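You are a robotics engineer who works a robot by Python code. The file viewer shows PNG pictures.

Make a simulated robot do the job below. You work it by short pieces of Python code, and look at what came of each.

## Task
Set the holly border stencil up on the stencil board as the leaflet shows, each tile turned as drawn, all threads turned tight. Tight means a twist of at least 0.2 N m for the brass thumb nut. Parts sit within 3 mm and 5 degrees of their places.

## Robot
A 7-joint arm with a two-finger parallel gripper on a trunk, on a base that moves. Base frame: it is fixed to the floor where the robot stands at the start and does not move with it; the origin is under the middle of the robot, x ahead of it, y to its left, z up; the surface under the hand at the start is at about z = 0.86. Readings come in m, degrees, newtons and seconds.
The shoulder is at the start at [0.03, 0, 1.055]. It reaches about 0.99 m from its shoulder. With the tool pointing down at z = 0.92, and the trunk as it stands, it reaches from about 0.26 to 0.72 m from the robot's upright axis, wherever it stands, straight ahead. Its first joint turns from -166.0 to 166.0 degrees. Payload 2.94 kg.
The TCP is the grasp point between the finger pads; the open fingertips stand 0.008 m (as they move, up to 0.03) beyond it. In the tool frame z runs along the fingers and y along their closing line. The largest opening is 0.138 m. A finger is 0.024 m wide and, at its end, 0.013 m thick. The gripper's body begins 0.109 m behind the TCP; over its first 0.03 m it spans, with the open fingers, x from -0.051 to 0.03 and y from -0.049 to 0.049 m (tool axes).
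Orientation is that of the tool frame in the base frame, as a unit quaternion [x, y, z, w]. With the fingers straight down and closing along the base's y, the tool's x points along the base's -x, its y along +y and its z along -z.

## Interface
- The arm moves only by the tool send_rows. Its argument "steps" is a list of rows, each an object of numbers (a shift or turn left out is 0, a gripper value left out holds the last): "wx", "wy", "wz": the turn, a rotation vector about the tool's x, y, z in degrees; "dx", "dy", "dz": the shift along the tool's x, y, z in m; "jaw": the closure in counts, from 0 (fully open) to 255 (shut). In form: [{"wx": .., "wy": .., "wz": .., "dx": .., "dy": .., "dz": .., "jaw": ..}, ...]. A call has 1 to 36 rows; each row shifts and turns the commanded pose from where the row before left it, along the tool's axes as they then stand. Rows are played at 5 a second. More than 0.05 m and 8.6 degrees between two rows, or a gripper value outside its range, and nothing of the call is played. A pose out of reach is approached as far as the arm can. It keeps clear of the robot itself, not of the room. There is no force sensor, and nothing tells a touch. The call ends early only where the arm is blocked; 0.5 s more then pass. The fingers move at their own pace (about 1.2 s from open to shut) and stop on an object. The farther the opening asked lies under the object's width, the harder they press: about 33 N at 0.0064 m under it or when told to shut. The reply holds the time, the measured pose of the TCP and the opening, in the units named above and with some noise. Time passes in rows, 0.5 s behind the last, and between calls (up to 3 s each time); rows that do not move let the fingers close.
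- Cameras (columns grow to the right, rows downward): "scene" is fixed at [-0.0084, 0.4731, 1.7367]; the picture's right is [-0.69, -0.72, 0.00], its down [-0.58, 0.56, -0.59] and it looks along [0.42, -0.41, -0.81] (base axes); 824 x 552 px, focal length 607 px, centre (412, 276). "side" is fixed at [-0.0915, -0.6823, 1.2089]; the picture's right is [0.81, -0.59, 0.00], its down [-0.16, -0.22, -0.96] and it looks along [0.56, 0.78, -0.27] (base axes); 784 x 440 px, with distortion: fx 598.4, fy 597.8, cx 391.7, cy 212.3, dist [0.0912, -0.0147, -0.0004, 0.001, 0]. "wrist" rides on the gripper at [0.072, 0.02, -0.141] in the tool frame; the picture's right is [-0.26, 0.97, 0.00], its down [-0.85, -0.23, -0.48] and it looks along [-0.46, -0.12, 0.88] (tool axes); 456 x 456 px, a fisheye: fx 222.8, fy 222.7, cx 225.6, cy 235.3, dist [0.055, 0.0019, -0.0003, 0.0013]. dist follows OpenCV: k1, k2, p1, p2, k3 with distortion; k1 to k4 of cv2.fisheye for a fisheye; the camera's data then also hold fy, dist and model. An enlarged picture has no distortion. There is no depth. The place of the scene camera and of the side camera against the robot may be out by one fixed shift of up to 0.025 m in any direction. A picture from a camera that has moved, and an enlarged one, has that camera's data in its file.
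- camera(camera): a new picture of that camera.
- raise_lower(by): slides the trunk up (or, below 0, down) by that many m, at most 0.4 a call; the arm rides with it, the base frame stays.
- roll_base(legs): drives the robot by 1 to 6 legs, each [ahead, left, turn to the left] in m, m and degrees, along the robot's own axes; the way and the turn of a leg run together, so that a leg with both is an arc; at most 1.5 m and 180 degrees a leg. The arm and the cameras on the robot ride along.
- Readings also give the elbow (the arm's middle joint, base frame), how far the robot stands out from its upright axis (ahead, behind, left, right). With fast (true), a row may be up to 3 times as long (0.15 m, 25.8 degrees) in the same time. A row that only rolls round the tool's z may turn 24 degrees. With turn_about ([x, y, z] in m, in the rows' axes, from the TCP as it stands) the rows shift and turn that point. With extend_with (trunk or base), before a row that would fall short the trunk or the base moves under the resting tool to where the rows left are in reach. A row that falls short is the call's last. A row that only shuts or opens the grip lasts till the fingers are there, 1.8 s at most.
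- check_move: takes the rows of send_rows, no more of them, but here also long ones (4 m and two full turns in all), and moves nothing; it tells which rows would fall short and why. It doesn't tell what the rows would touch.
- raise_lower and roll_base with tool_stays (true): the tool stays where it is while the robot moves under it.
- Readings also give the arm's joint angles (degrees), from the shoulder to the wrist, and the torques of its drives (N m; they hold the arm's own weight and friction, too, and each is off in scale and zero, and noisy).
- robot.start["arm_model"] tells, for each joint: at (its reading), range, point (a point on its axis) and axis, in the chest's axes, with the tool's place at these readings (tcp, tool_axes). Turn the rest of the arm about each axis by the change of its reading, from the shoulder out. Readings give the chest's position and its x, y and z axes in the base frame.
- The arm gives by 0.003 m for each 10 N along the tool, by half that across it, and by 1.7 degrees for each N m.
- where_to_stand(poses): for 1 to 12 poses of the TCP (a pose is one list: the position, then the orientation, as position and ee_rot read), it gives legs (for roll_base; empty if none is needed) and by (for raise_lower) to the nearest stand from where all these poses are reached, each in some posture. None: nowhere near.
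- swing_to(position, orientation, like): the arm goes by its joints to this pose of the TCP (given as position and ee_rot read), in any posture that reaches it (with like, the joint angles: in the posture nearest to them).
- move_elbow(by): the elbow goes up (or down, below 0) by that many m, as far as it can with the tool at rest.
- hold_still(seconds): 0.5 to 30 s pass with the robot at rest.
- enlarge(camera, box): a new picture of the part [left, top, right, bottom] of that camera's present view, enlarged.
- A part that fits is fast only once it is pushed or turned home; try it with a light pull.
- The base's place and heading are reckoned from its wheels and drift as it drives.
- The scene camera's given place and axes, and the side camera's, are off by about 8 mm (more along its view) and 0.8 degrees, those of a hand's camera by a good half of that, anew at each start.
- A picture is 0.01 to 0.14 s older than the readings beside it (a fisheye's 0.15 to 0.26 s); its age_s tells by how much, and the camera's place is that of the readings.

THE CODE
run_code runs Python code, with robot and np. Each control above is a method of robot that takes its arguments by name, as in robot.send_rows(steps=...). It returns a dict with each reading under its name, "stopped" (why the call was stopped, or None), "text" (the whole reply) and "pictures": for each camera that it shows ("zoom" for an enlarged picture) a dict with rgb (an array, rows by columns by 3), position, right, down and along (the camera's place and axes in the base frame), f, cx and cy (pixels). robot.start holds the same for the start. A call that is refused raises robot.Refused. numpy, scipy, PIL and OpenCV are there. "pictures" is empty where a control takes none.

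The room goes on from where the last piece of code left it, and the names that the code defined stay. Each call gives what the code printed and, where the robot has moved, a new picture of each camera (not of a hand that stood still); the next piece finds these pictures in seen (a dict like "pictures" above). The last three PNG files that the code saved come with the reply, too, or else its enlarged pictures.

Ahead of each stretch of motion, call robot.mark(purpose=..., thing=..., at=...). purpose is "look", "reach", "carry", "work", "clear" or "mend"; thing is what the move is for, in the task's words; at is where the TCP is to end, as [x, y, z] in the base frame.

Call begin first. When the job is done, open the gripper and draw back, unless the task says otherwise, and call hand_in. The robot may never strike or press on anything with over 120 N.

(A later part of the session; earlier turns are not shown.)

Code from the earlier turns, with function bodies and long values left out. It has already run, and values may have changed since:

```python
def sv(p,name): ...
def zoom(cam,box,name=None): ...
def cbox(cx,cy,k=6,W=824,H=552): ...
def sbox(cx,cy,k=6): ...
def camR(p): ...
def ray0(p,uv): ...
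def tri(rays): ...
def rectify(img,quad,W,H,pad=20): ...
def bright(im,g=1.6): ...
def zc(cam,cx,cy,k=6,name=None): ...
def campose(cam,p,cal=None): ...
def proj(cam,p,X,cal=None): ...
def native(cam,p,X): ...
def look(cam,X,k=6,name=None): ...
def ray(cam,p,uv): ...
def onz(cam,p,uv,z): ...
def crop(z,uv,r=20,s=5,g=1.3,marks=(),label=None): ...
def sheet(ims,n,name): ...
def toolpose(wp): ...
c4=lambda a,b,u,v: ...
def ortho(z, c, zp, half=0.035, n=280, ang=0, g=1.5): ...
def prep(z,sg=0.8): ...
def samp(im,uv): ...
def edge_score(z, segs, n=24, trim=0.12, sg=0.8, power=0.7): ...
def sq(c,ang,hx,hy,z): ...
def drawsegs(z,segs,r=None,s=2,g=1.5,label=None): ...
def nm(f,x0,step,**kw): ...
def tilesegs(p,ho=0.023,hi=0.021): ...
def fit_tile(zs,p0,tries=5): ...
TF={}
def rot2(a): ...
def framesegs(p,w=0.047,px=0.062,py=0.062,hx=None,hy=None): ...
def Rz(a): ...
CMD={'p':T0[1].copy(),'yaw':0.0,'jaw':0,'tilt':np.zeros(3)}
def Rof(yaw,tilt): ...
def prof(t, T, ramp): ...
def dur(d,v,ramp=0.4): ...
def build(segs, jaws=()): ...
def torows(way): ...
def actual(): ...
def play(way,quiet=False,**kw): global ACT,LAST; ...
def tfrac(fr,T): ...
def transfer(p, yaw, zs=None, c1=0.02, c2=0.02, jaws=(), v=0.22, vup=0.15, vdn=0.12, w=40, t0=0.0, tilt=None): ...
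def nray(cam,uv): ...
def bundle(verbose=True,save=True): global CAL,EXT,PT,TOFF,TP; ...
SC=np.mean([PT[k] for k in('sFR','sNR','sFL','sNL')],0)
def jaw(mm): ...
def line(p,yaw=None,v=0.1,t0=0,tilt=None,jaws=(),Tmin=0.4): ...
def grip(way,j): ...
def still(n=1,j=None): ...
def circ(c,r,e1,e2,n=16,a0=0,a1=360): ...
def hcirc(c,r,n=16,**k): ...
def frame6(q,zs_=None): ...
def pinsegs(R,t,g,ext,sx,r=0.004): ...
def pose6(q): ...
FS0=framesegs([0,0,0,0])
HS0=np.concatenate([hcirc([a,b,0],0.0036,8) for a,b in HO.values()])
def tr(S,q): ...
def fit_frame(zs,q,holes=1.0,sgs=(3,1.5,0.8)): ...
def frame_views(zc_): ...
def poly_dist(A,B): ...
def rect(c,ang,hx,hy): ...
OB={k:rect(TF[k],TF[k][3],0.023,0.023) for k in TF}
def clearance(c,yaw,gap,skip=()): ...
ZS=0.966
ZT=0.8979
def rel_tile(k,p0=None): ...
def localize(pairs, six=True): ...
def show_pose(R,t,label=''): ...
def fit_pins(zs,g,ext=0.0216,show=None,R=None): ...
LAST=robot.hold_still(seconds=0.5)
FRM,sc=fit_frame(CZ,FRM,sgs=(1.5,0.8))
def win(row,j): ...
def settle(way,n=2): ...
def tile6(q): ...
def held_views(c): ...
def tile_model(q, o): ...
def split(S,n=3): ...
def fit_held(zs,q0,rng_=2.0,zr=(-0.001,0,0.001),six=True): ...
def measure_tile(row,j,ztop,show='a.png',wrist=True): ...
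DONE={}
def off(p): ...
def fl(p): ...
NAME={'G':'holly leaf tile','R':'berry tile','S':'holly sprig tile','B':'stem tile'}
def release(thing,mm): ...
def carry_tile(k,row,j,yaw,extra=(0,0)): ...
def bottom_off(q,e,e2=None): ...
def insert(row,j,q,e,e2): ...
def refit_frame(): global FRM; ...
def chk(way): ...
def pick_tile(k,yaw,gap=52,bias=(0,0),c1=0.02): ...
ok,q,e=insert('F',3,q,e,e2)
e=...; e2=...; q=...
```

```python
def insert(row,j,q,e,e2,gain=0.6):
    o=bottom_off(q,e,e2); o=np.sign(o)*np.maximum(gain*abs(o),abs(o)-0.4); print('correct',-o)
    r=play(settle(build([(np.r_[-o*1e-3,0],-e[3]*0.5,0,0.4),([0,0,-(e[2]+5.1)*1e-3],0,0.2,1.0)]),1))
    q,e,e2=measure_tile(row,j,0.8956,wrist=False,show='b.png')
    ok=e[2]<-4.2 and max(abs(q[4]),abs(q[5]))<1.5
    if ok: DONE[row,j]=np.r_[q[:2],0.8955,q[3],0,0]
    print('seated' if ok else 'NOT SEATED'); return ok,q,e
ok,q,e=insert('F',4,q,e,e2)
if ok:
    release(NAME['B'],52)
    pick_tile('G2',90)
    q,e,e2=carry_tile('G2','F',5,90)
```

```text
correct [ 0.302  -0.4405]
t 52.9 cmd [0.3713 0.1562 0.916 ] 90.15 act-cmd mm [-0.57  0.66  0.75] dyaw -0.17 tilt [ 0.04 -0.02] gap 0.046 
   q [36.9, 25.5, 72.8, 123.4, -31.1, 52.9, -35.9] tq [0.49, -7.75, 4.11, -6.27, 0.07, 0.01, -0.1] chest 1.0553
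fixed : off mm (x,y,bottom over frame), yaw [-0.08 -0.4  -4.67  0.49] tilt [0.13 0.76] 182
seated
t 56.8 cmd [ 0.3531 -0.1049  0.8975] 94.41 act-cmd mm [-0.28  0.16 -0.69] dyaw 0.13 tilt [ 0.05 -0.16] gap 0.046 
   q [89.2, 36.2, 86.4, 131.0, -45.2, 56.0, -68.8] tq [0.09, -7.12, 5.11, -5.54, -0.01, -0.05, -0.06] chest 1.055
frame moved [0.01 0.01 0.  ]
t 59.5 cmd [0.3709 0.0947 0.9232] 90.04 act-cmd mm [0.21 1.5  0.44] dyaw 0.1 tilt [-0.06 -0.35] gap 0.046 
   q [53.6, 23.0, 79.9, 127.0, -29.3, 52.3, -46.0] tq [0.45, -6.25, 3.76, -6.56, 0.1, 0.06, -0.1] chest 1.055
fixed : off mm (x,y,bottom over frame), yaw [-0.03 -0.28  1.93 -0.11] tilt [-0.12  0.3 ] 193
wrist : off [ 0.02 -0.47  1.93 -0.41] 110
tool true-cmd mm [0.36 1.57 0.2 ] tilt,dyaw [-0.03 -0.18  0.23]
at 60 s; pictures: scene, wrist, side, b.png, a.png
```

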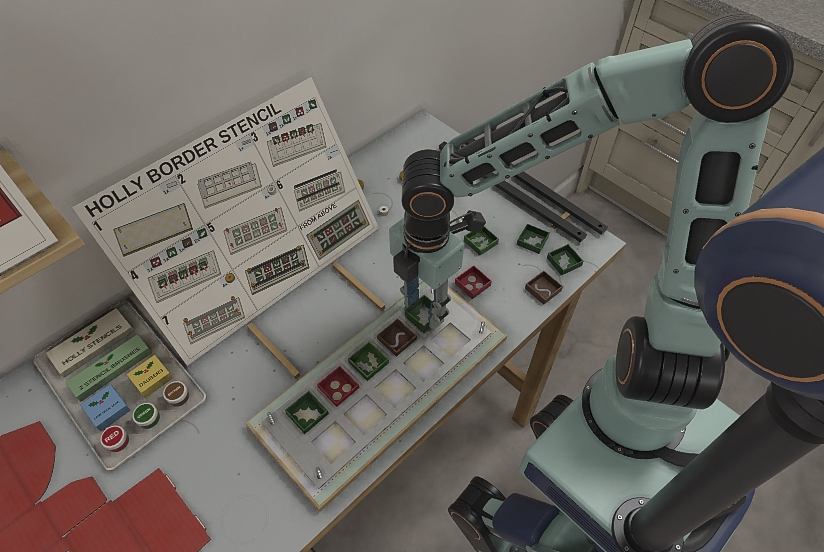

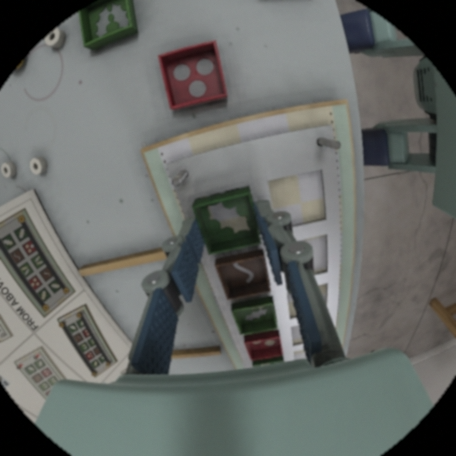

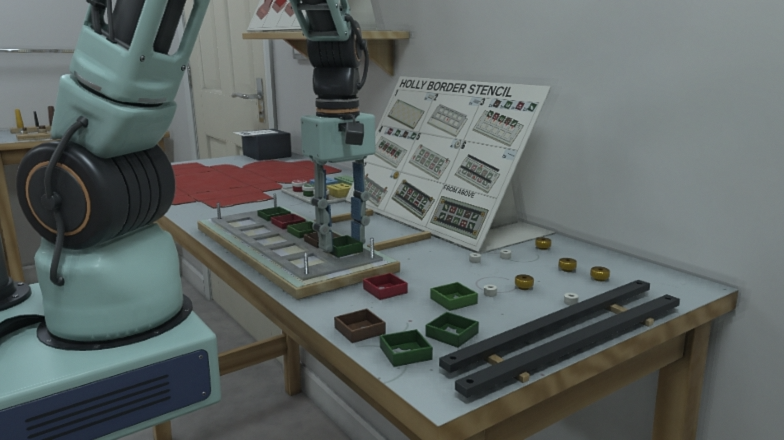

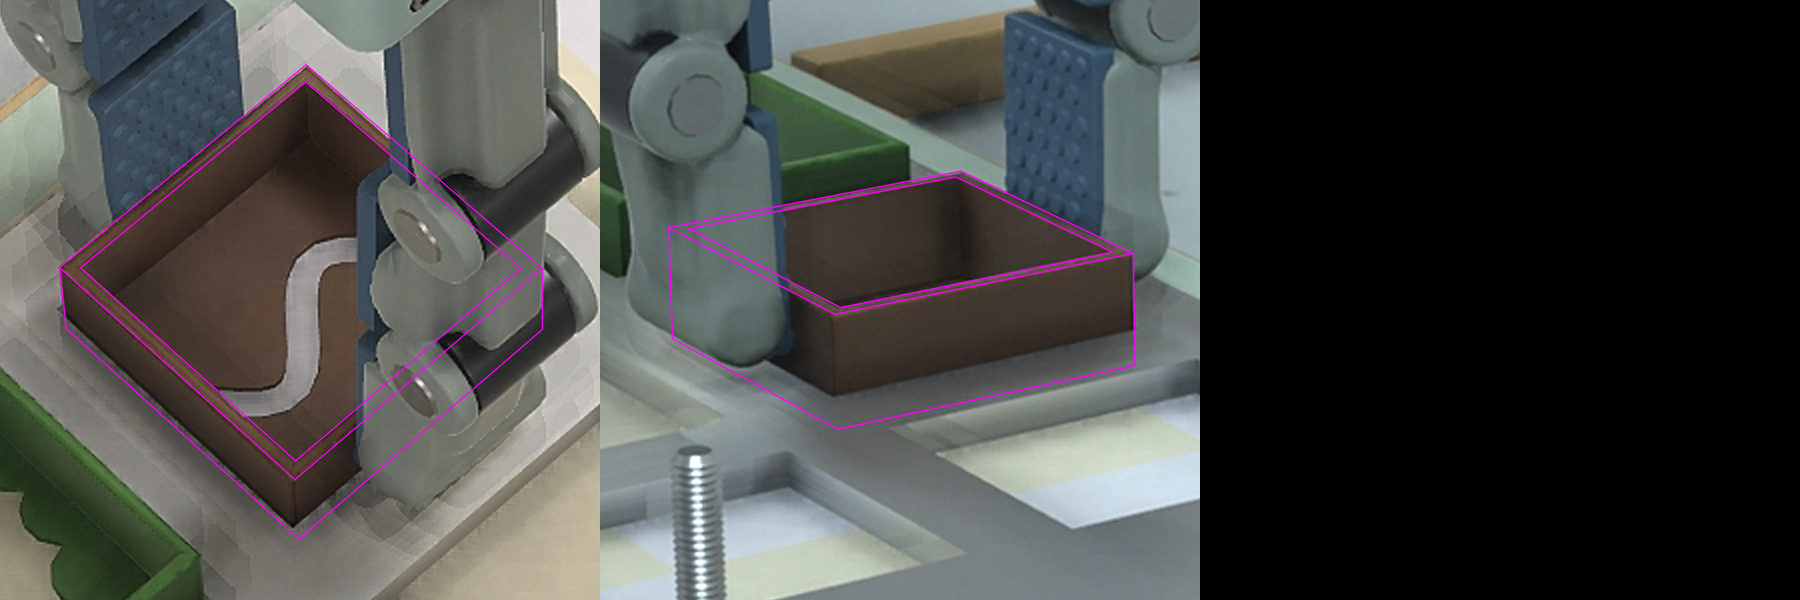

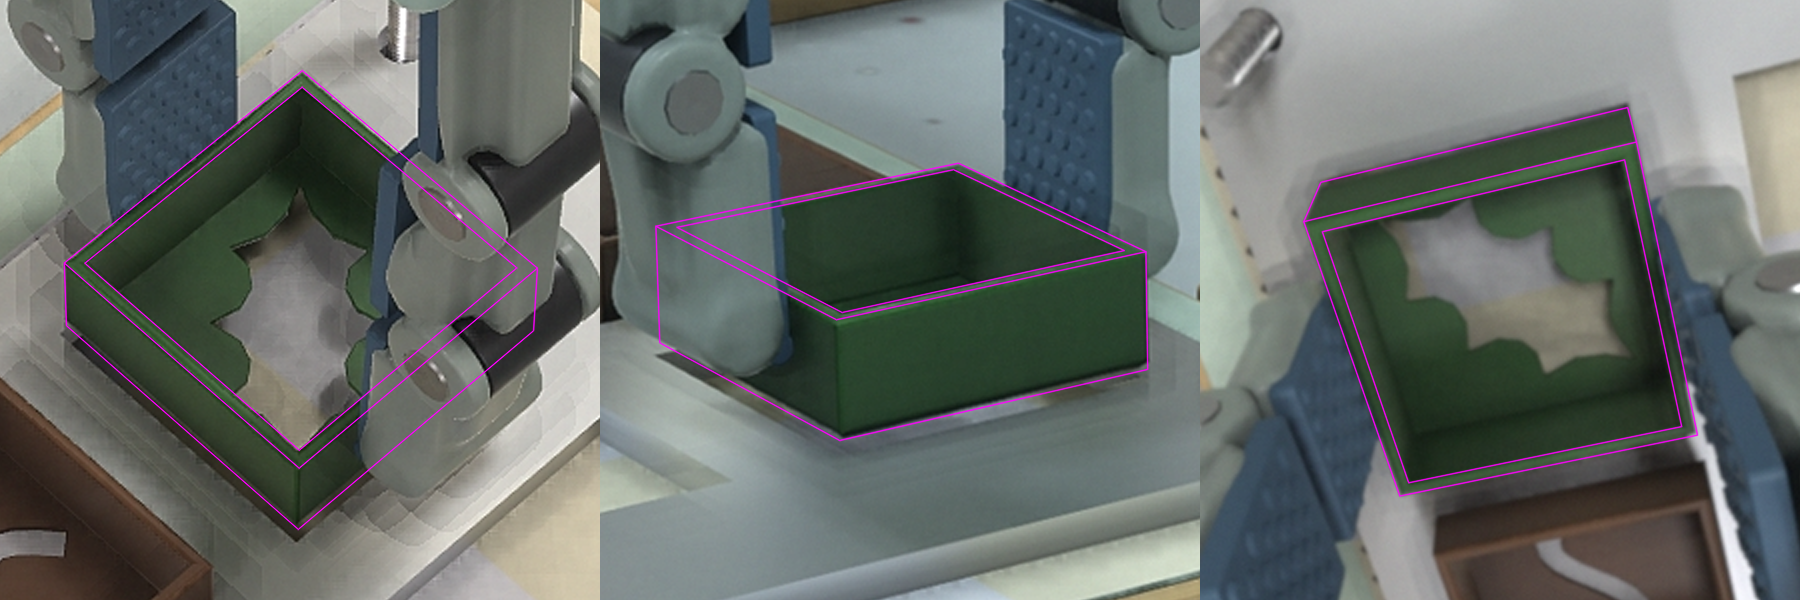

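```python
ok,q,e=insert('F',5,q,e,e2)
if ok:
    release(NAME['G'],52)
    pick_tile('G4',90)
    q,e,e2=carry_tile('G4','N',1,90)
```

```text
correct [0.0462 0.2169]
t 61.0 cmd [0.3709 0.0949 0.9162] 90.09 act-cmd mm [-0.23  1.38  0.51] dyaw 0.15 tilt [-0.04 -0.37] gap 0.046 
   q [52.2, 23.6, 78.4, 127.4, -30.3, 51.4, -45.2] tq [0.46, -6.21, 3.7, -6.29, 0.07, 0.0, -0.07] chest 1.055
fixed : off mm (x,y,bottom over frame), yaw [ 0.15 -0.26 -4.72 -0.03] tilt [0.02 0.39] 188
seated
t 64.9 cmd [ 0.2848 -0.1824  0.8975] 74.29 act-cmd mm [-0.27  1.48  0.88] dyaw 0.25 tilt [ 0.14 -0.33] gap 0.0461 
   q [112.7, 38.4, 93.2, 135.6, -47.2, 57.3, -63.1] tq [-0.04, -6.82, 5.0, -5.3, 0.0, -0.08, -0.04] chest 1.0544
frame moved [-0.01  0.02 -0.04]
t 70.0 cmd [0.3096 0.3429 0.9232] 90.0 act-cmd mm [1.13 0.52 0.12] dyaw -0.15 tilt [ 0.15 -0.07] gap 0.0461 
   q [-0.7, 33.3, 64.9, 110.0, -35.3, 59.5, -8.9] tq [0.5, -11.39, 5.19, -6.4, 0.09, 0.06, -0.12] chest 1.0548
fixed : off mm (x,y,bottom over frame), yaw [ 0.81 -1.07  1.23  0.33] tilt [-0.28  0.31] 202
wrist : off [ 0.72 -0.73  1.23  0.1 ] 101
tool true-cmd mm [0.11 0.94 0.95] tilt,dyaw [ 0.12 -0.23 -0.12]
at 70 s; pictures: scene, wrist, side, b.png, a.png
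```

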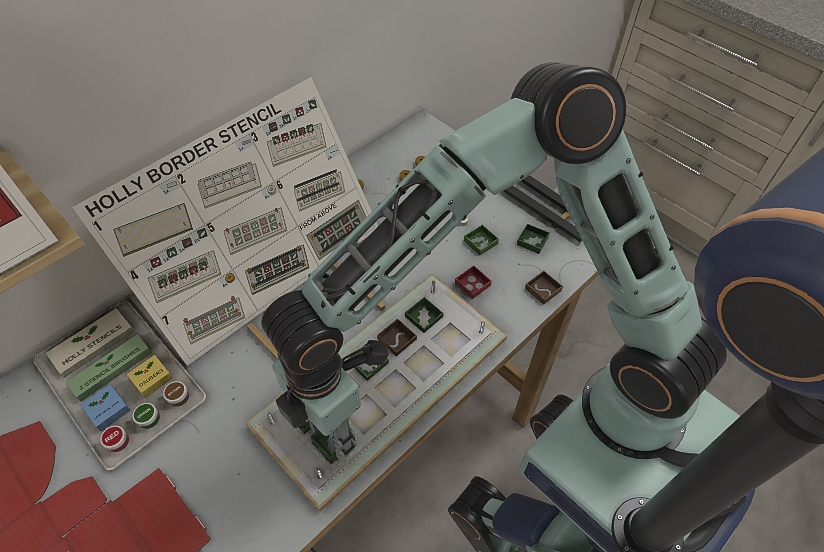

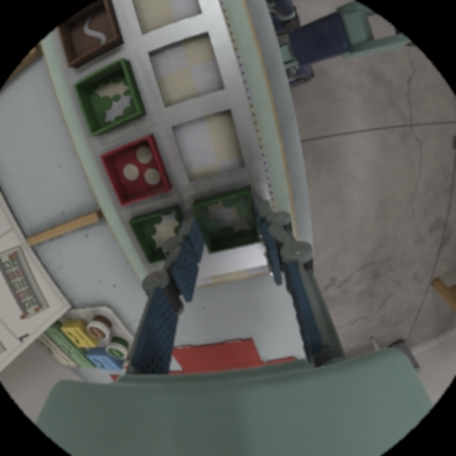

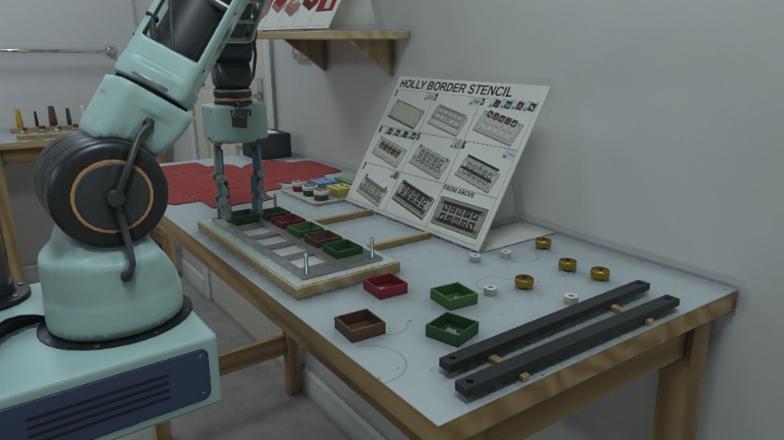

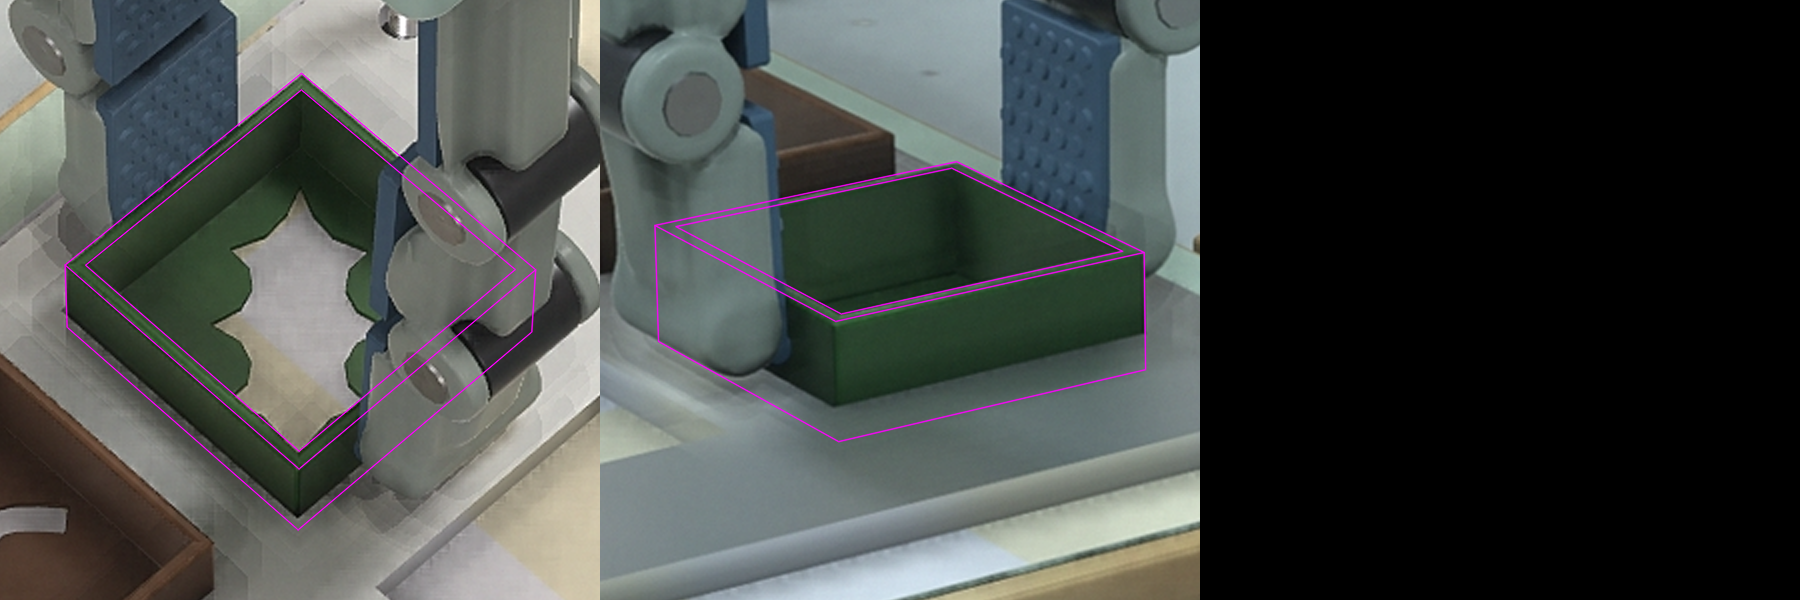

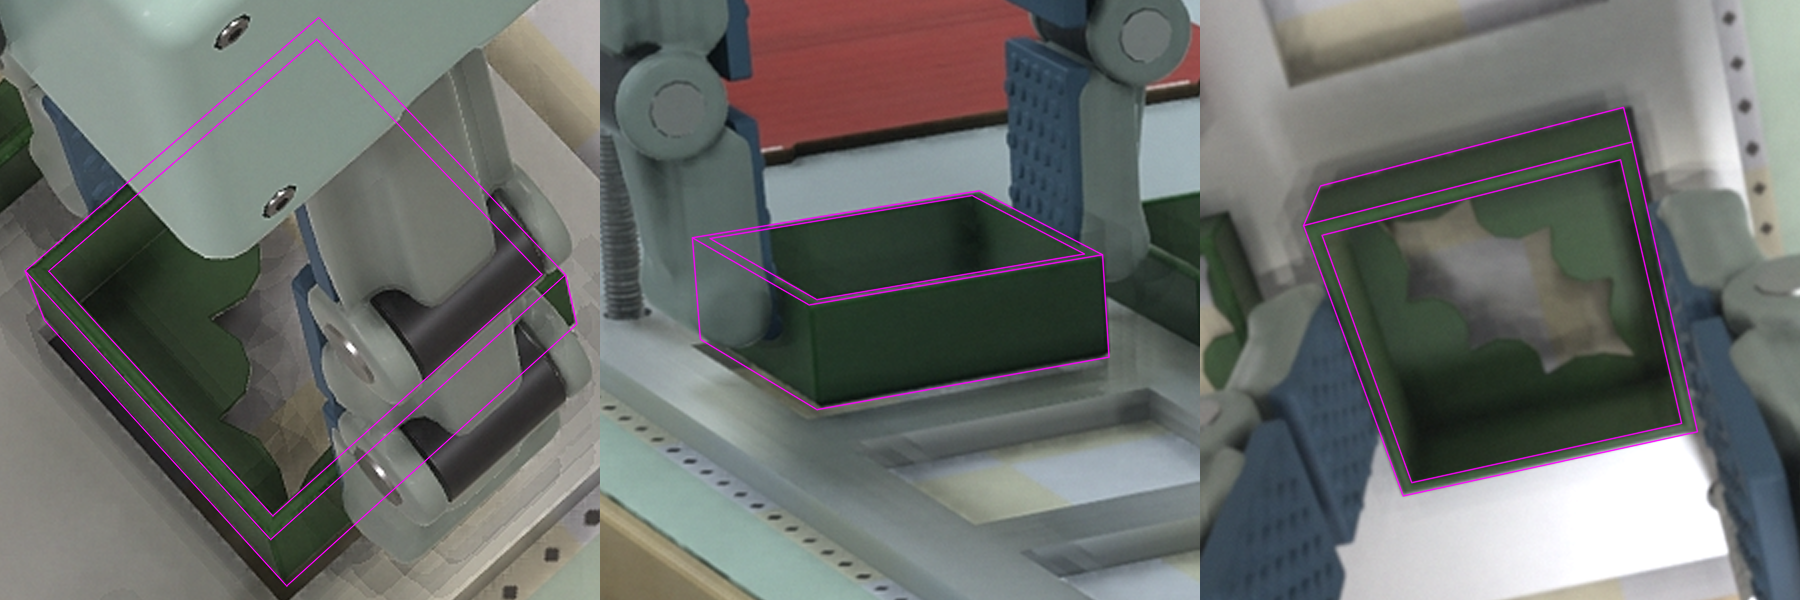

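```python
ok,q,e=insert('N',1,q,e,e2,gain=0.7)
_transfer=transfer
def bowed(way,rmin=0.345):
    # swing the crossing outward so the arm need not fold up tight
    a=CMD['p'][:2]; b=way[-1][0][:2]; L=np.linalg.norm(b-a)
    if L<0.15: return way
    u=np.array([(w[0][:2]-a)@(b-a)/L**2 for w in way]); uu=np.linspace(0.25,0.75,11)
    rr=np.linalg.norm(a+uu[:,None]*(b-a),axis=1); need=max(0,rmin-rr.min())
    n=np.array([-(b-a)[1],(b-a)[0]])/L; n=n*np.sign(n@(a+b))
    return [(w[0]+np.r_[n*need*4*x*(1-x),0],)+tuple(w[1:]) for w,x in zip(way,u)]
def pick_tile(k,yaw,gap=52,bias=(0,0),c1=0.02):
    t=TF[k]; p=np.array([t[0]+bias[0],t[1]+bias[1],ZT])
    way=bowed(transfer(p-off(p),yaw+0.1+t[3],zs=0.96,c1=c1,c2=0.028,vdn=0.1,v=0.21,jaws=[(-0.201,jaw(gap))])); chk(way)
    robot.mark(purpose='reach',thing=NAME[k[0]],at=fl(p))
    r=play(grip(settle(way,1),jaw(42))); OB.pop(k,None)
    assert abs(LAST['finger_gap']-0.046)<0.0015
    refit_frame(); return r
def carry_tile(k,row,j,yaw,extra=(-0.0002,0.0001)):
    w=win(row,j); p=np.r_[w[:2]+extra,0.9238]
    robot.mark(purpose='carry',thing=NAME[k[0]],at=fl([w[0],w[1],0.917]))
    r=play(settle(bowed(transfer(p-off(p),yaw+0.0+FRM[3],zs=ZS,c1=0.025,c2=0.028,vdn=0.1,v=0.21))))
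    return measure_tile(row,j,0.9025)
for k in('B2','S1','R1','G3'): print(k,'along y',clearance(TF[k],TF[k][3],0.052,[k]),' along x',clearance(TF[k],TF[k][3]+90,0.052,[k]))
```

```text
correct [-0.5059  0.7154]
t 71.5 cmd [0.3091 0.3436 0.9169] 89.84 act-cmd mm [0.16 0.38 1.14] dyaw -0.02 tilt [ 0.15 -0.07] gap 0.0461 
   q [-1.4, 33.8, 64.2, 110.3, -35.8, 58.8, -8.3] tq [0.54, -11.59, 5.0, -6.14, 0.08, 0.02, -0.06] chest 1.0548
fixed : off mm (x,y,bottom over frame), yaw [-0.07 -0.03 -4.63  0.14] tilt [-0.24  0.28] 196
seated
B2 along y ['R1 59.3', 'G3 49.6']  along x ['G3 95.0', 'G3 46.4']
S1 along y ['R1 31.1', 'G3 34.7']  along x ['G3 36.5', 'sp3 9.9']
R1 along y ['board 3.4', 'S1 30.5']  along x ['board 28.7', 'board 32.7']
G3 along y ['S1 41.6', 'bar1 13.6']  along x ['bar1 32.3', 'S1 29.2']
at 72 s; pictures: scene, wrist, side, b.png
```

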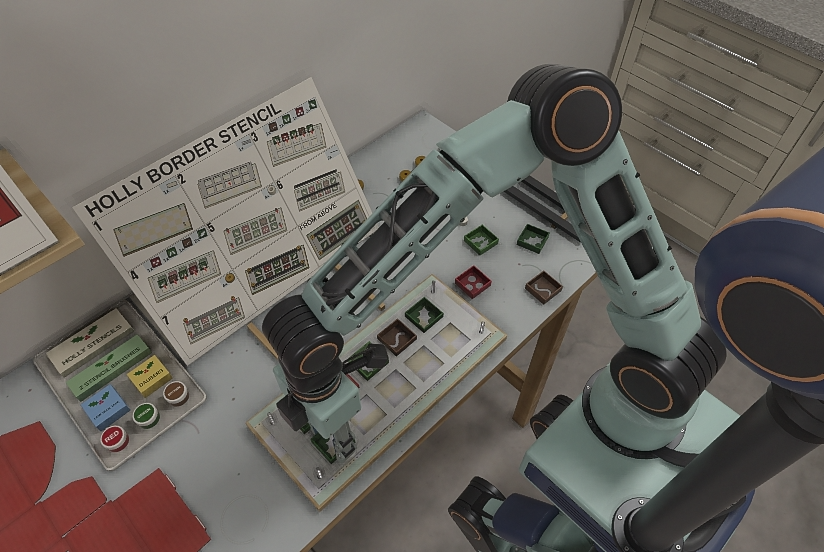

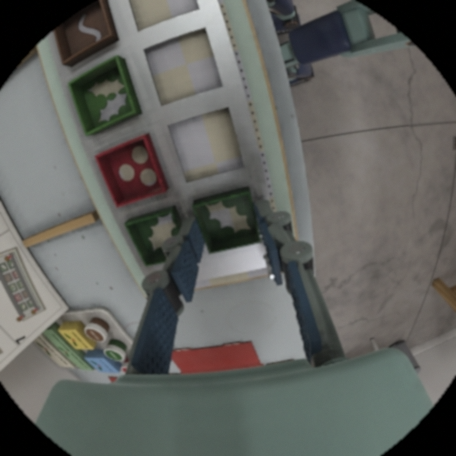

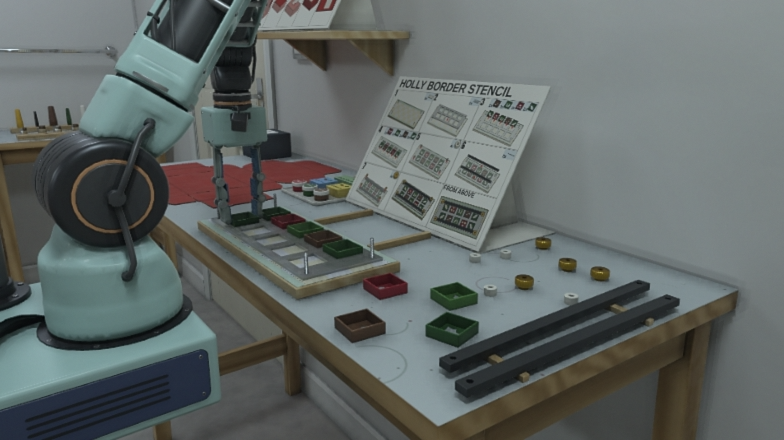

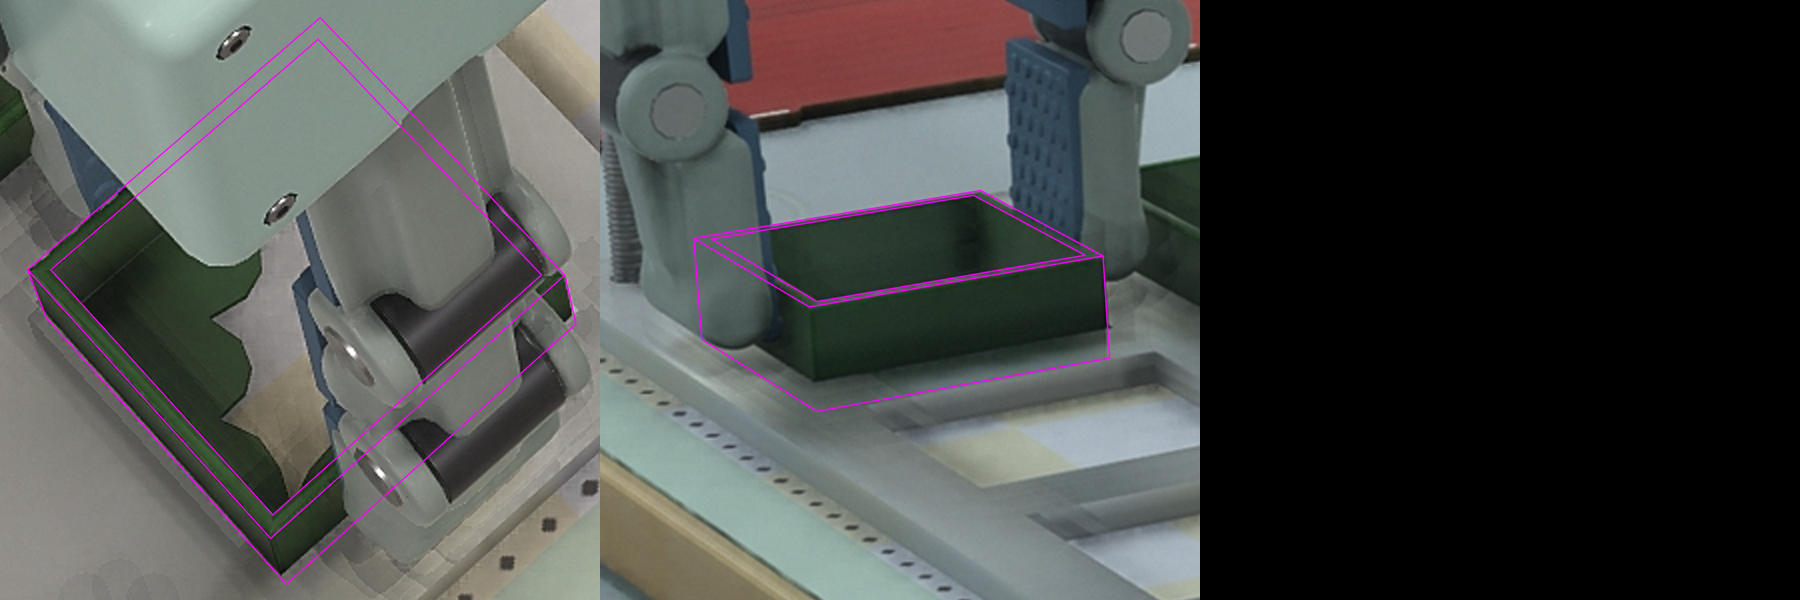

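```python
release(NAME['G'],49.4); print(LAST['finger_gap'])
pick_tile('B2',0,gap=54,c1=0.025)
q,e,e2=carry_tile('B2','N',2,90)
```

```text
0.0491
t 77.0 cmd [ 0.2729 -0.1058  0.8975] -4.01 act-cmd mm [-1.29  0.89  0.94] dyaw 0.06 tilt [ 0.21 -0.19] gap 0.0461 
   q [117.0, 24.7, 103.1, 143.8, -33.3, 47.0, 15.3] tq [0.42, -2.58, 3.26, -5.79, 0.08, -0.02, -0.07] chest 1.0551
frame moved [ 0.01 -0.01  0.01]
t 81.1 cmd [0.3092 0.281  0.9234] 90.02 act-cmd mm [0.31 0.71 1.21] dyaw 0.1 tilt [ 0.23 -0.35] gap 0.0461 
   q [13.9, 28.7, 72.3, 119.2, -33.8, 56.0, -13.7] tq [0.79, -9.05, 4.74, -6.27, 0.15, 0.04, -0.11] chest 1.0551
fixed : off mm (x,y,bottom over frame), yaw [0.6  0.93 2.01 0.36] tilt [-0.36 -0.67] 164
wrist : off [ 0.13  0.95  2.01 -0.34] 95
tool true-cmd mm [0.51 1.23 0.7 ] tilt,dyaw [ 0.02 -0.34  0.07]
at 81 s; pictures: scene, wrist, side, a.png
```

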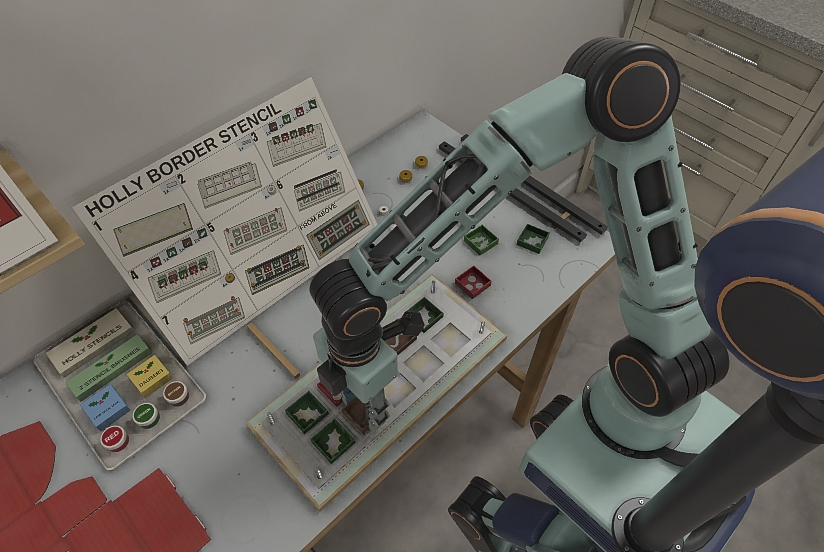

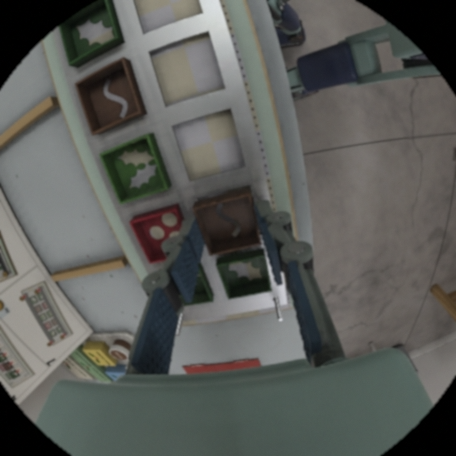

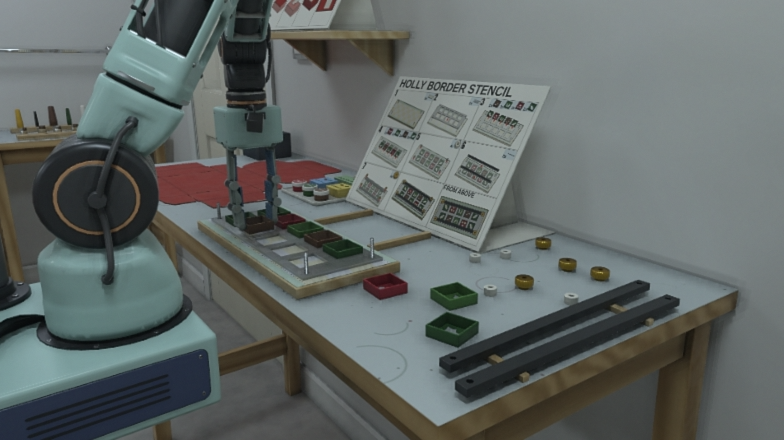

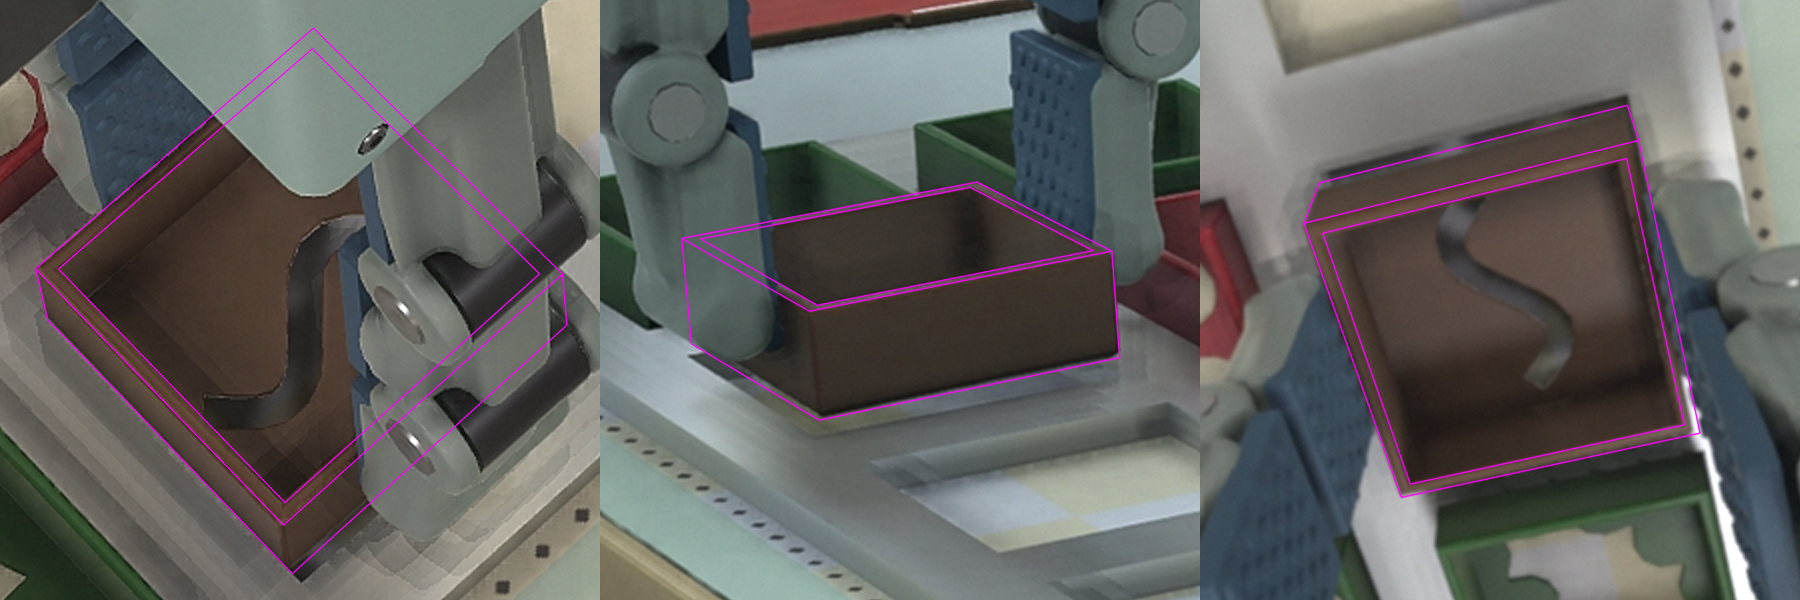

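```python
ok,q,e=insert('N',2,q,e,e2,gain=0.8)
if ok:
    release(NAME['B'],49.4)
    pick_tile('S1',0,gap=54,c1=0.025)
    q,e,e2=carry_tile('S1','N',3,90,extra=(-0.0005,0))
```

```text
correct [-0.4741 -0.6926]
t 82.6 cmd [0.3087 0.2803 0.9163] 89.84 act-cmd mm [-0.12  1.15  0.81] dyaw 0.18 tilt [ 0.14 -0.35] gap 0.0461 
   q [13.3, 29.1, 71.4, 119.8, -34.5, 55.1, -13.2] tq [0.58, -8.39, 4.58, -6.0, 0.08, -0.04, -0.1] chest 1.0552
fixed : off mm (x,y,bottom over frame), yaw [-0.03  0.23 -4.6   0.15] tilt [-0.22 -0.6 ] 158
seated
t 87.8 cmd [ 0.4226 -0.1078  0.8975] -5.4 act-cmd mm [-2.15  2.1  -0.01] dyaw -0.21 tilt [ 0.22 -0.16] gap 0.0462 
   q [62.1, 25.4, 55.7, 118.8, -27.4, 49.5, 14.9] tq [0.29, -10.34, 3.5, -6.16, 0.12, 0.05, -0.06] chest 1.0551
frame moved [-0.02  0.06 -0.02]
t 92.1 cmd [0.3087 0.219  0.9234] 90.0 act-cmd mm [-1.25  0.85  1.67] dyaw 0.18 tilt [ 0.26 -0.11] gap 0.0462 
   q [28.2, 19.0, 75.1, 126.7, -23.9, 50.5, -28.4] tq [0.46, -6.09, 3.0, -6.73, 0.1, 0.04, -0.1] chest 1.0552
fixed : off mm (x,y,bottom over frame), yaw [-0.67  1.28  3.21 -0.03] tilt [-0.1  -0.06] 175
wrist : off [-0.69  1.37  3.21  0.28] 123
tool true-cmd mm [-0.45  1.74  1.21] tilt,dyaw [ 0.23 -0.27  0.06]
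at 92 s; pictures: scene, wrist, side, b.png, a.png
```

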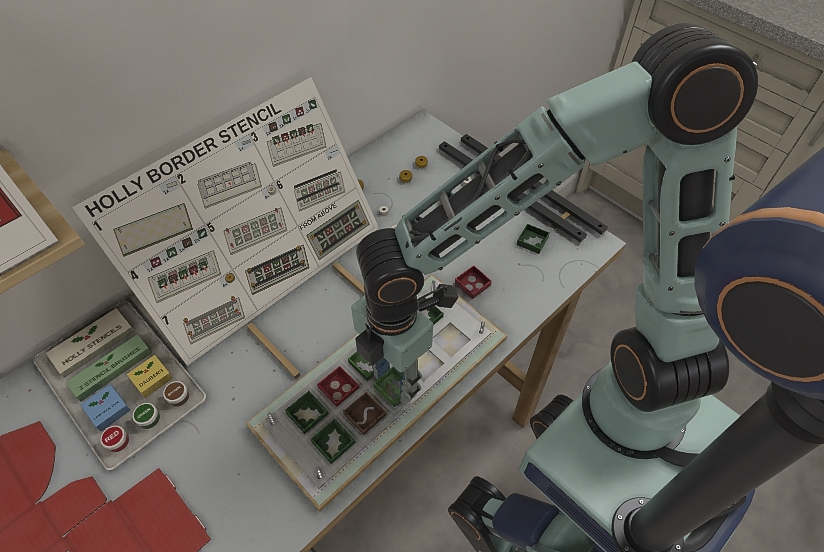

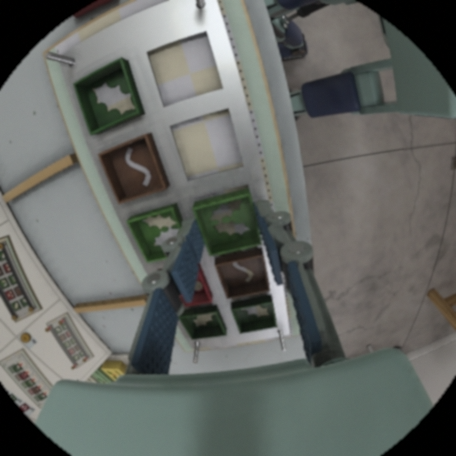

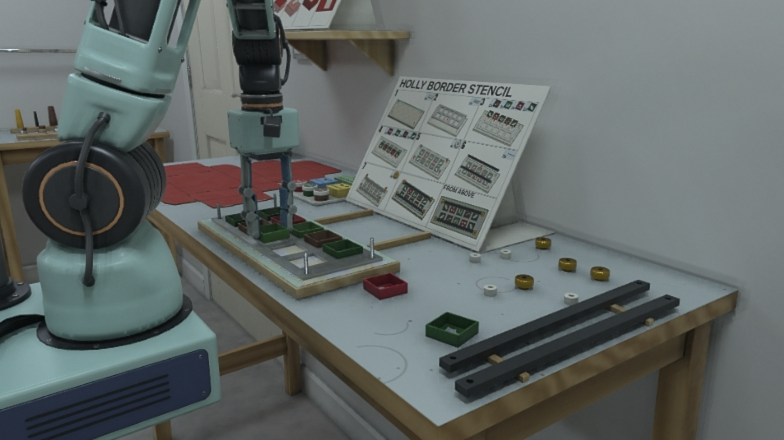

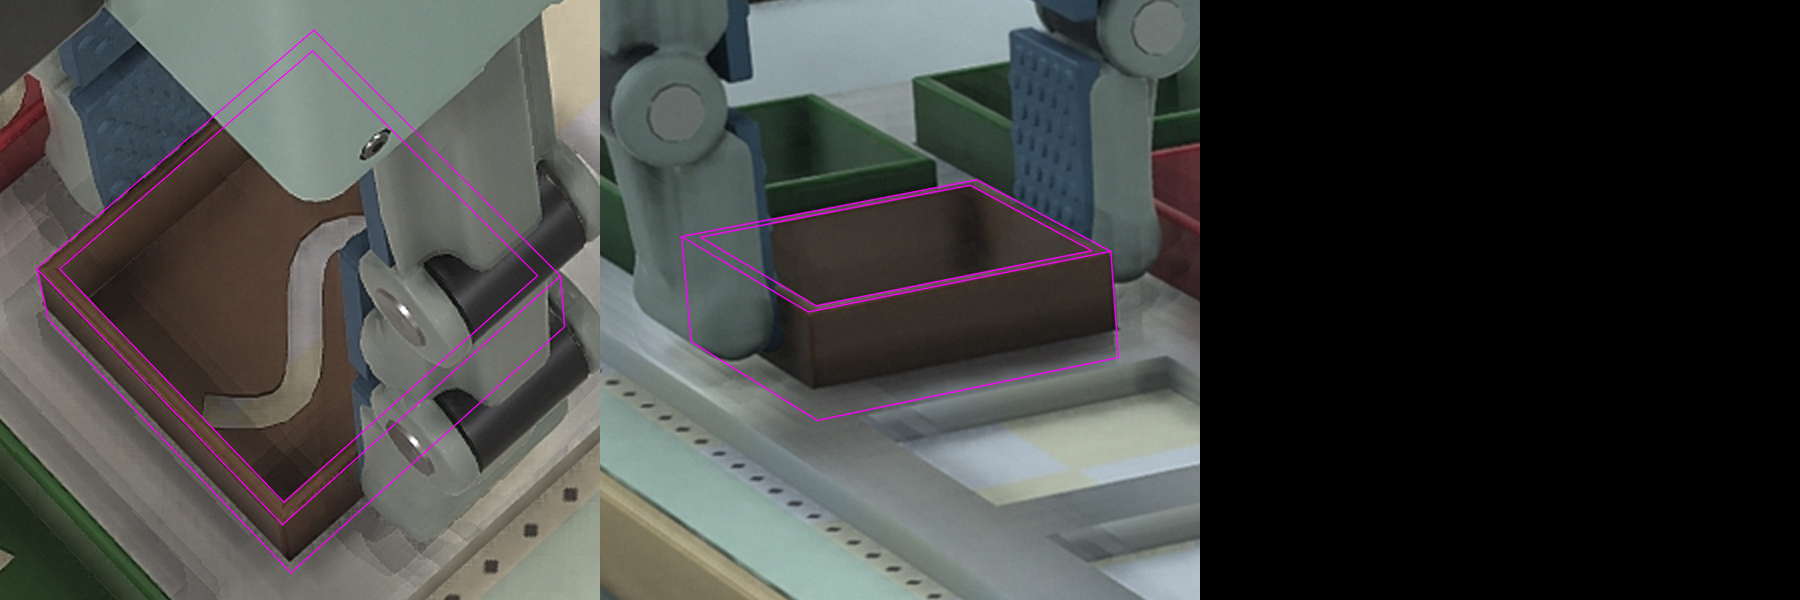

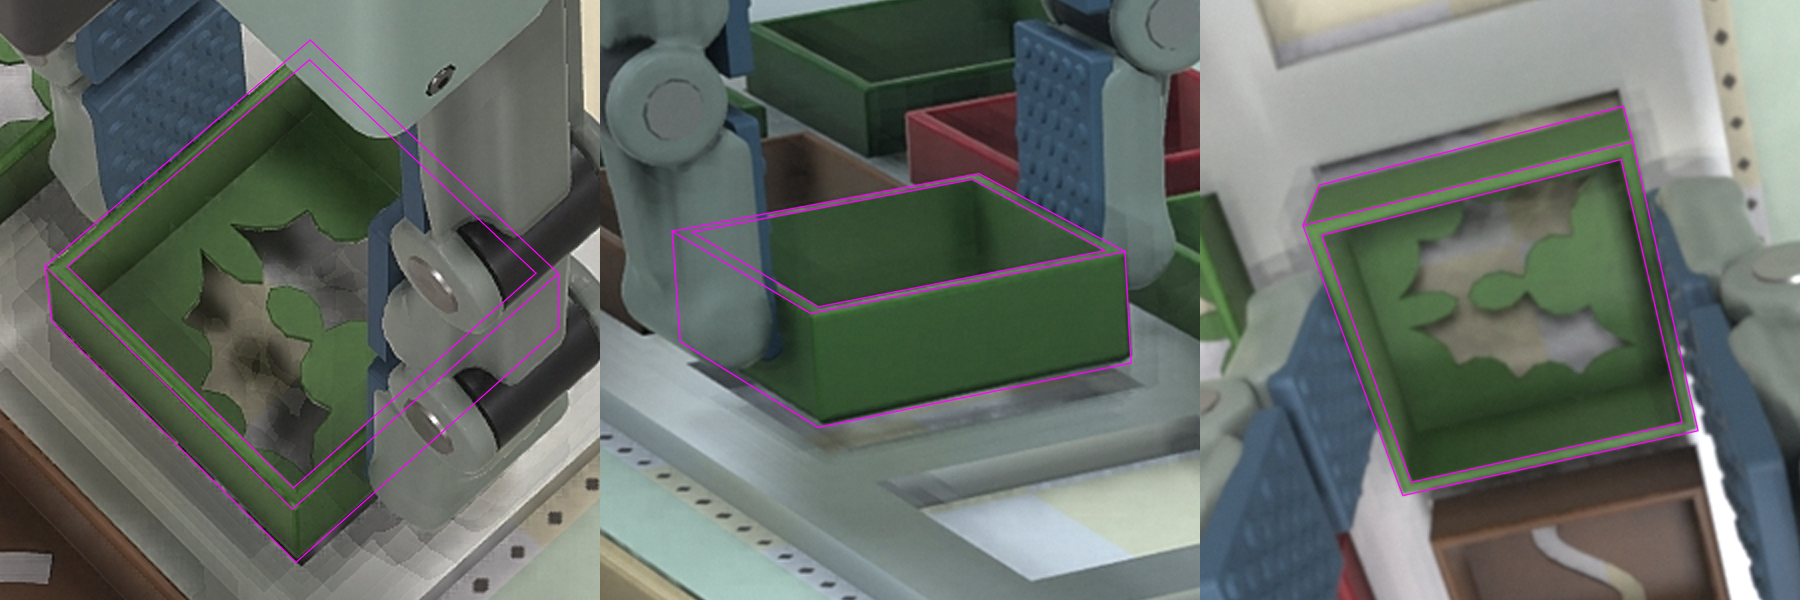

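```python
ok,q,e=insert('N',3,q,e,e2,gain=0.75)
if ok:
    release(NAME['S'],49.4)
    pick_tile('R1',0,gap=52,c1=0.025,bias=(0.0005,-0.0006))
    q,e,e2=carry_tile('R1','N',4,90,extra=(-0.0002,-0.0002))
```

```text
correct [ 0.4969 -0.9631]
t 93.6 cmd [0.3092 0.218  0.9151] 90.02 act-cmd mm [-0.57  0.94  1.29] dyaw 0.17 tilt [ 0.19 -0.1 ] gap 0.0462 
   q [26.4, 20.0, 73.1, 127.1, -25.4, 49.6, -27.4] tq [0.44, -5.46, 2.92, -6.03, 0.11, 0.0, -0.13] chest 1.0553
fixed : off mm (x,y,bottom over frame), yaw [ 0.39  0.22 -4.83  0.27] tilt [0.08 0.03] 168
seated
t 98.9 cmd [ 0.3682 -0.0259  0.8975] -3.46 act-cmd mm [-1.92  1.61 -0.98] dyaw -0.05 tilt [ 0.01 -0.34] gap 0.046 
   q [65.7, 16.3, 67.7, 131.3, -22.0, 44.1, 20.7] tq [0.8, -6.51, 2.74, -5.93, 0.16, -0.04, -0.12] chest 1.0545
frame moved [0.02 0.02 0.01]
t 103.0 cmd [0.3088 0.1568 0.9234] 90.01 act-cmd mm [-1.49  1.33  0.36] dyaw -0.35 tilt [ 0.21 -0.24] gap 0.046 
   q [50.5, 10.4, 84.9, 132.8, -14.2, 46.7, -45.8] tq [0.71, -3.0, 1.88, -6.56, 0.1, 0.0, -0.07] chest 1.0555
fixed : off mm (x,y,bottom over frame), yaw [-0.09  0.31  2.67 -0.02] tilt [-0.32  0.02] 203
wrist : off [ 0.02  0.46  2.67 -0.55] 124
tool true-cmd mm [0.35 2.14 0.15] tilt,dyaw [ 0.04 -0.31 -0.33]
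at 103 s; pictures: scene, wrist, side, b.png, a.png
```

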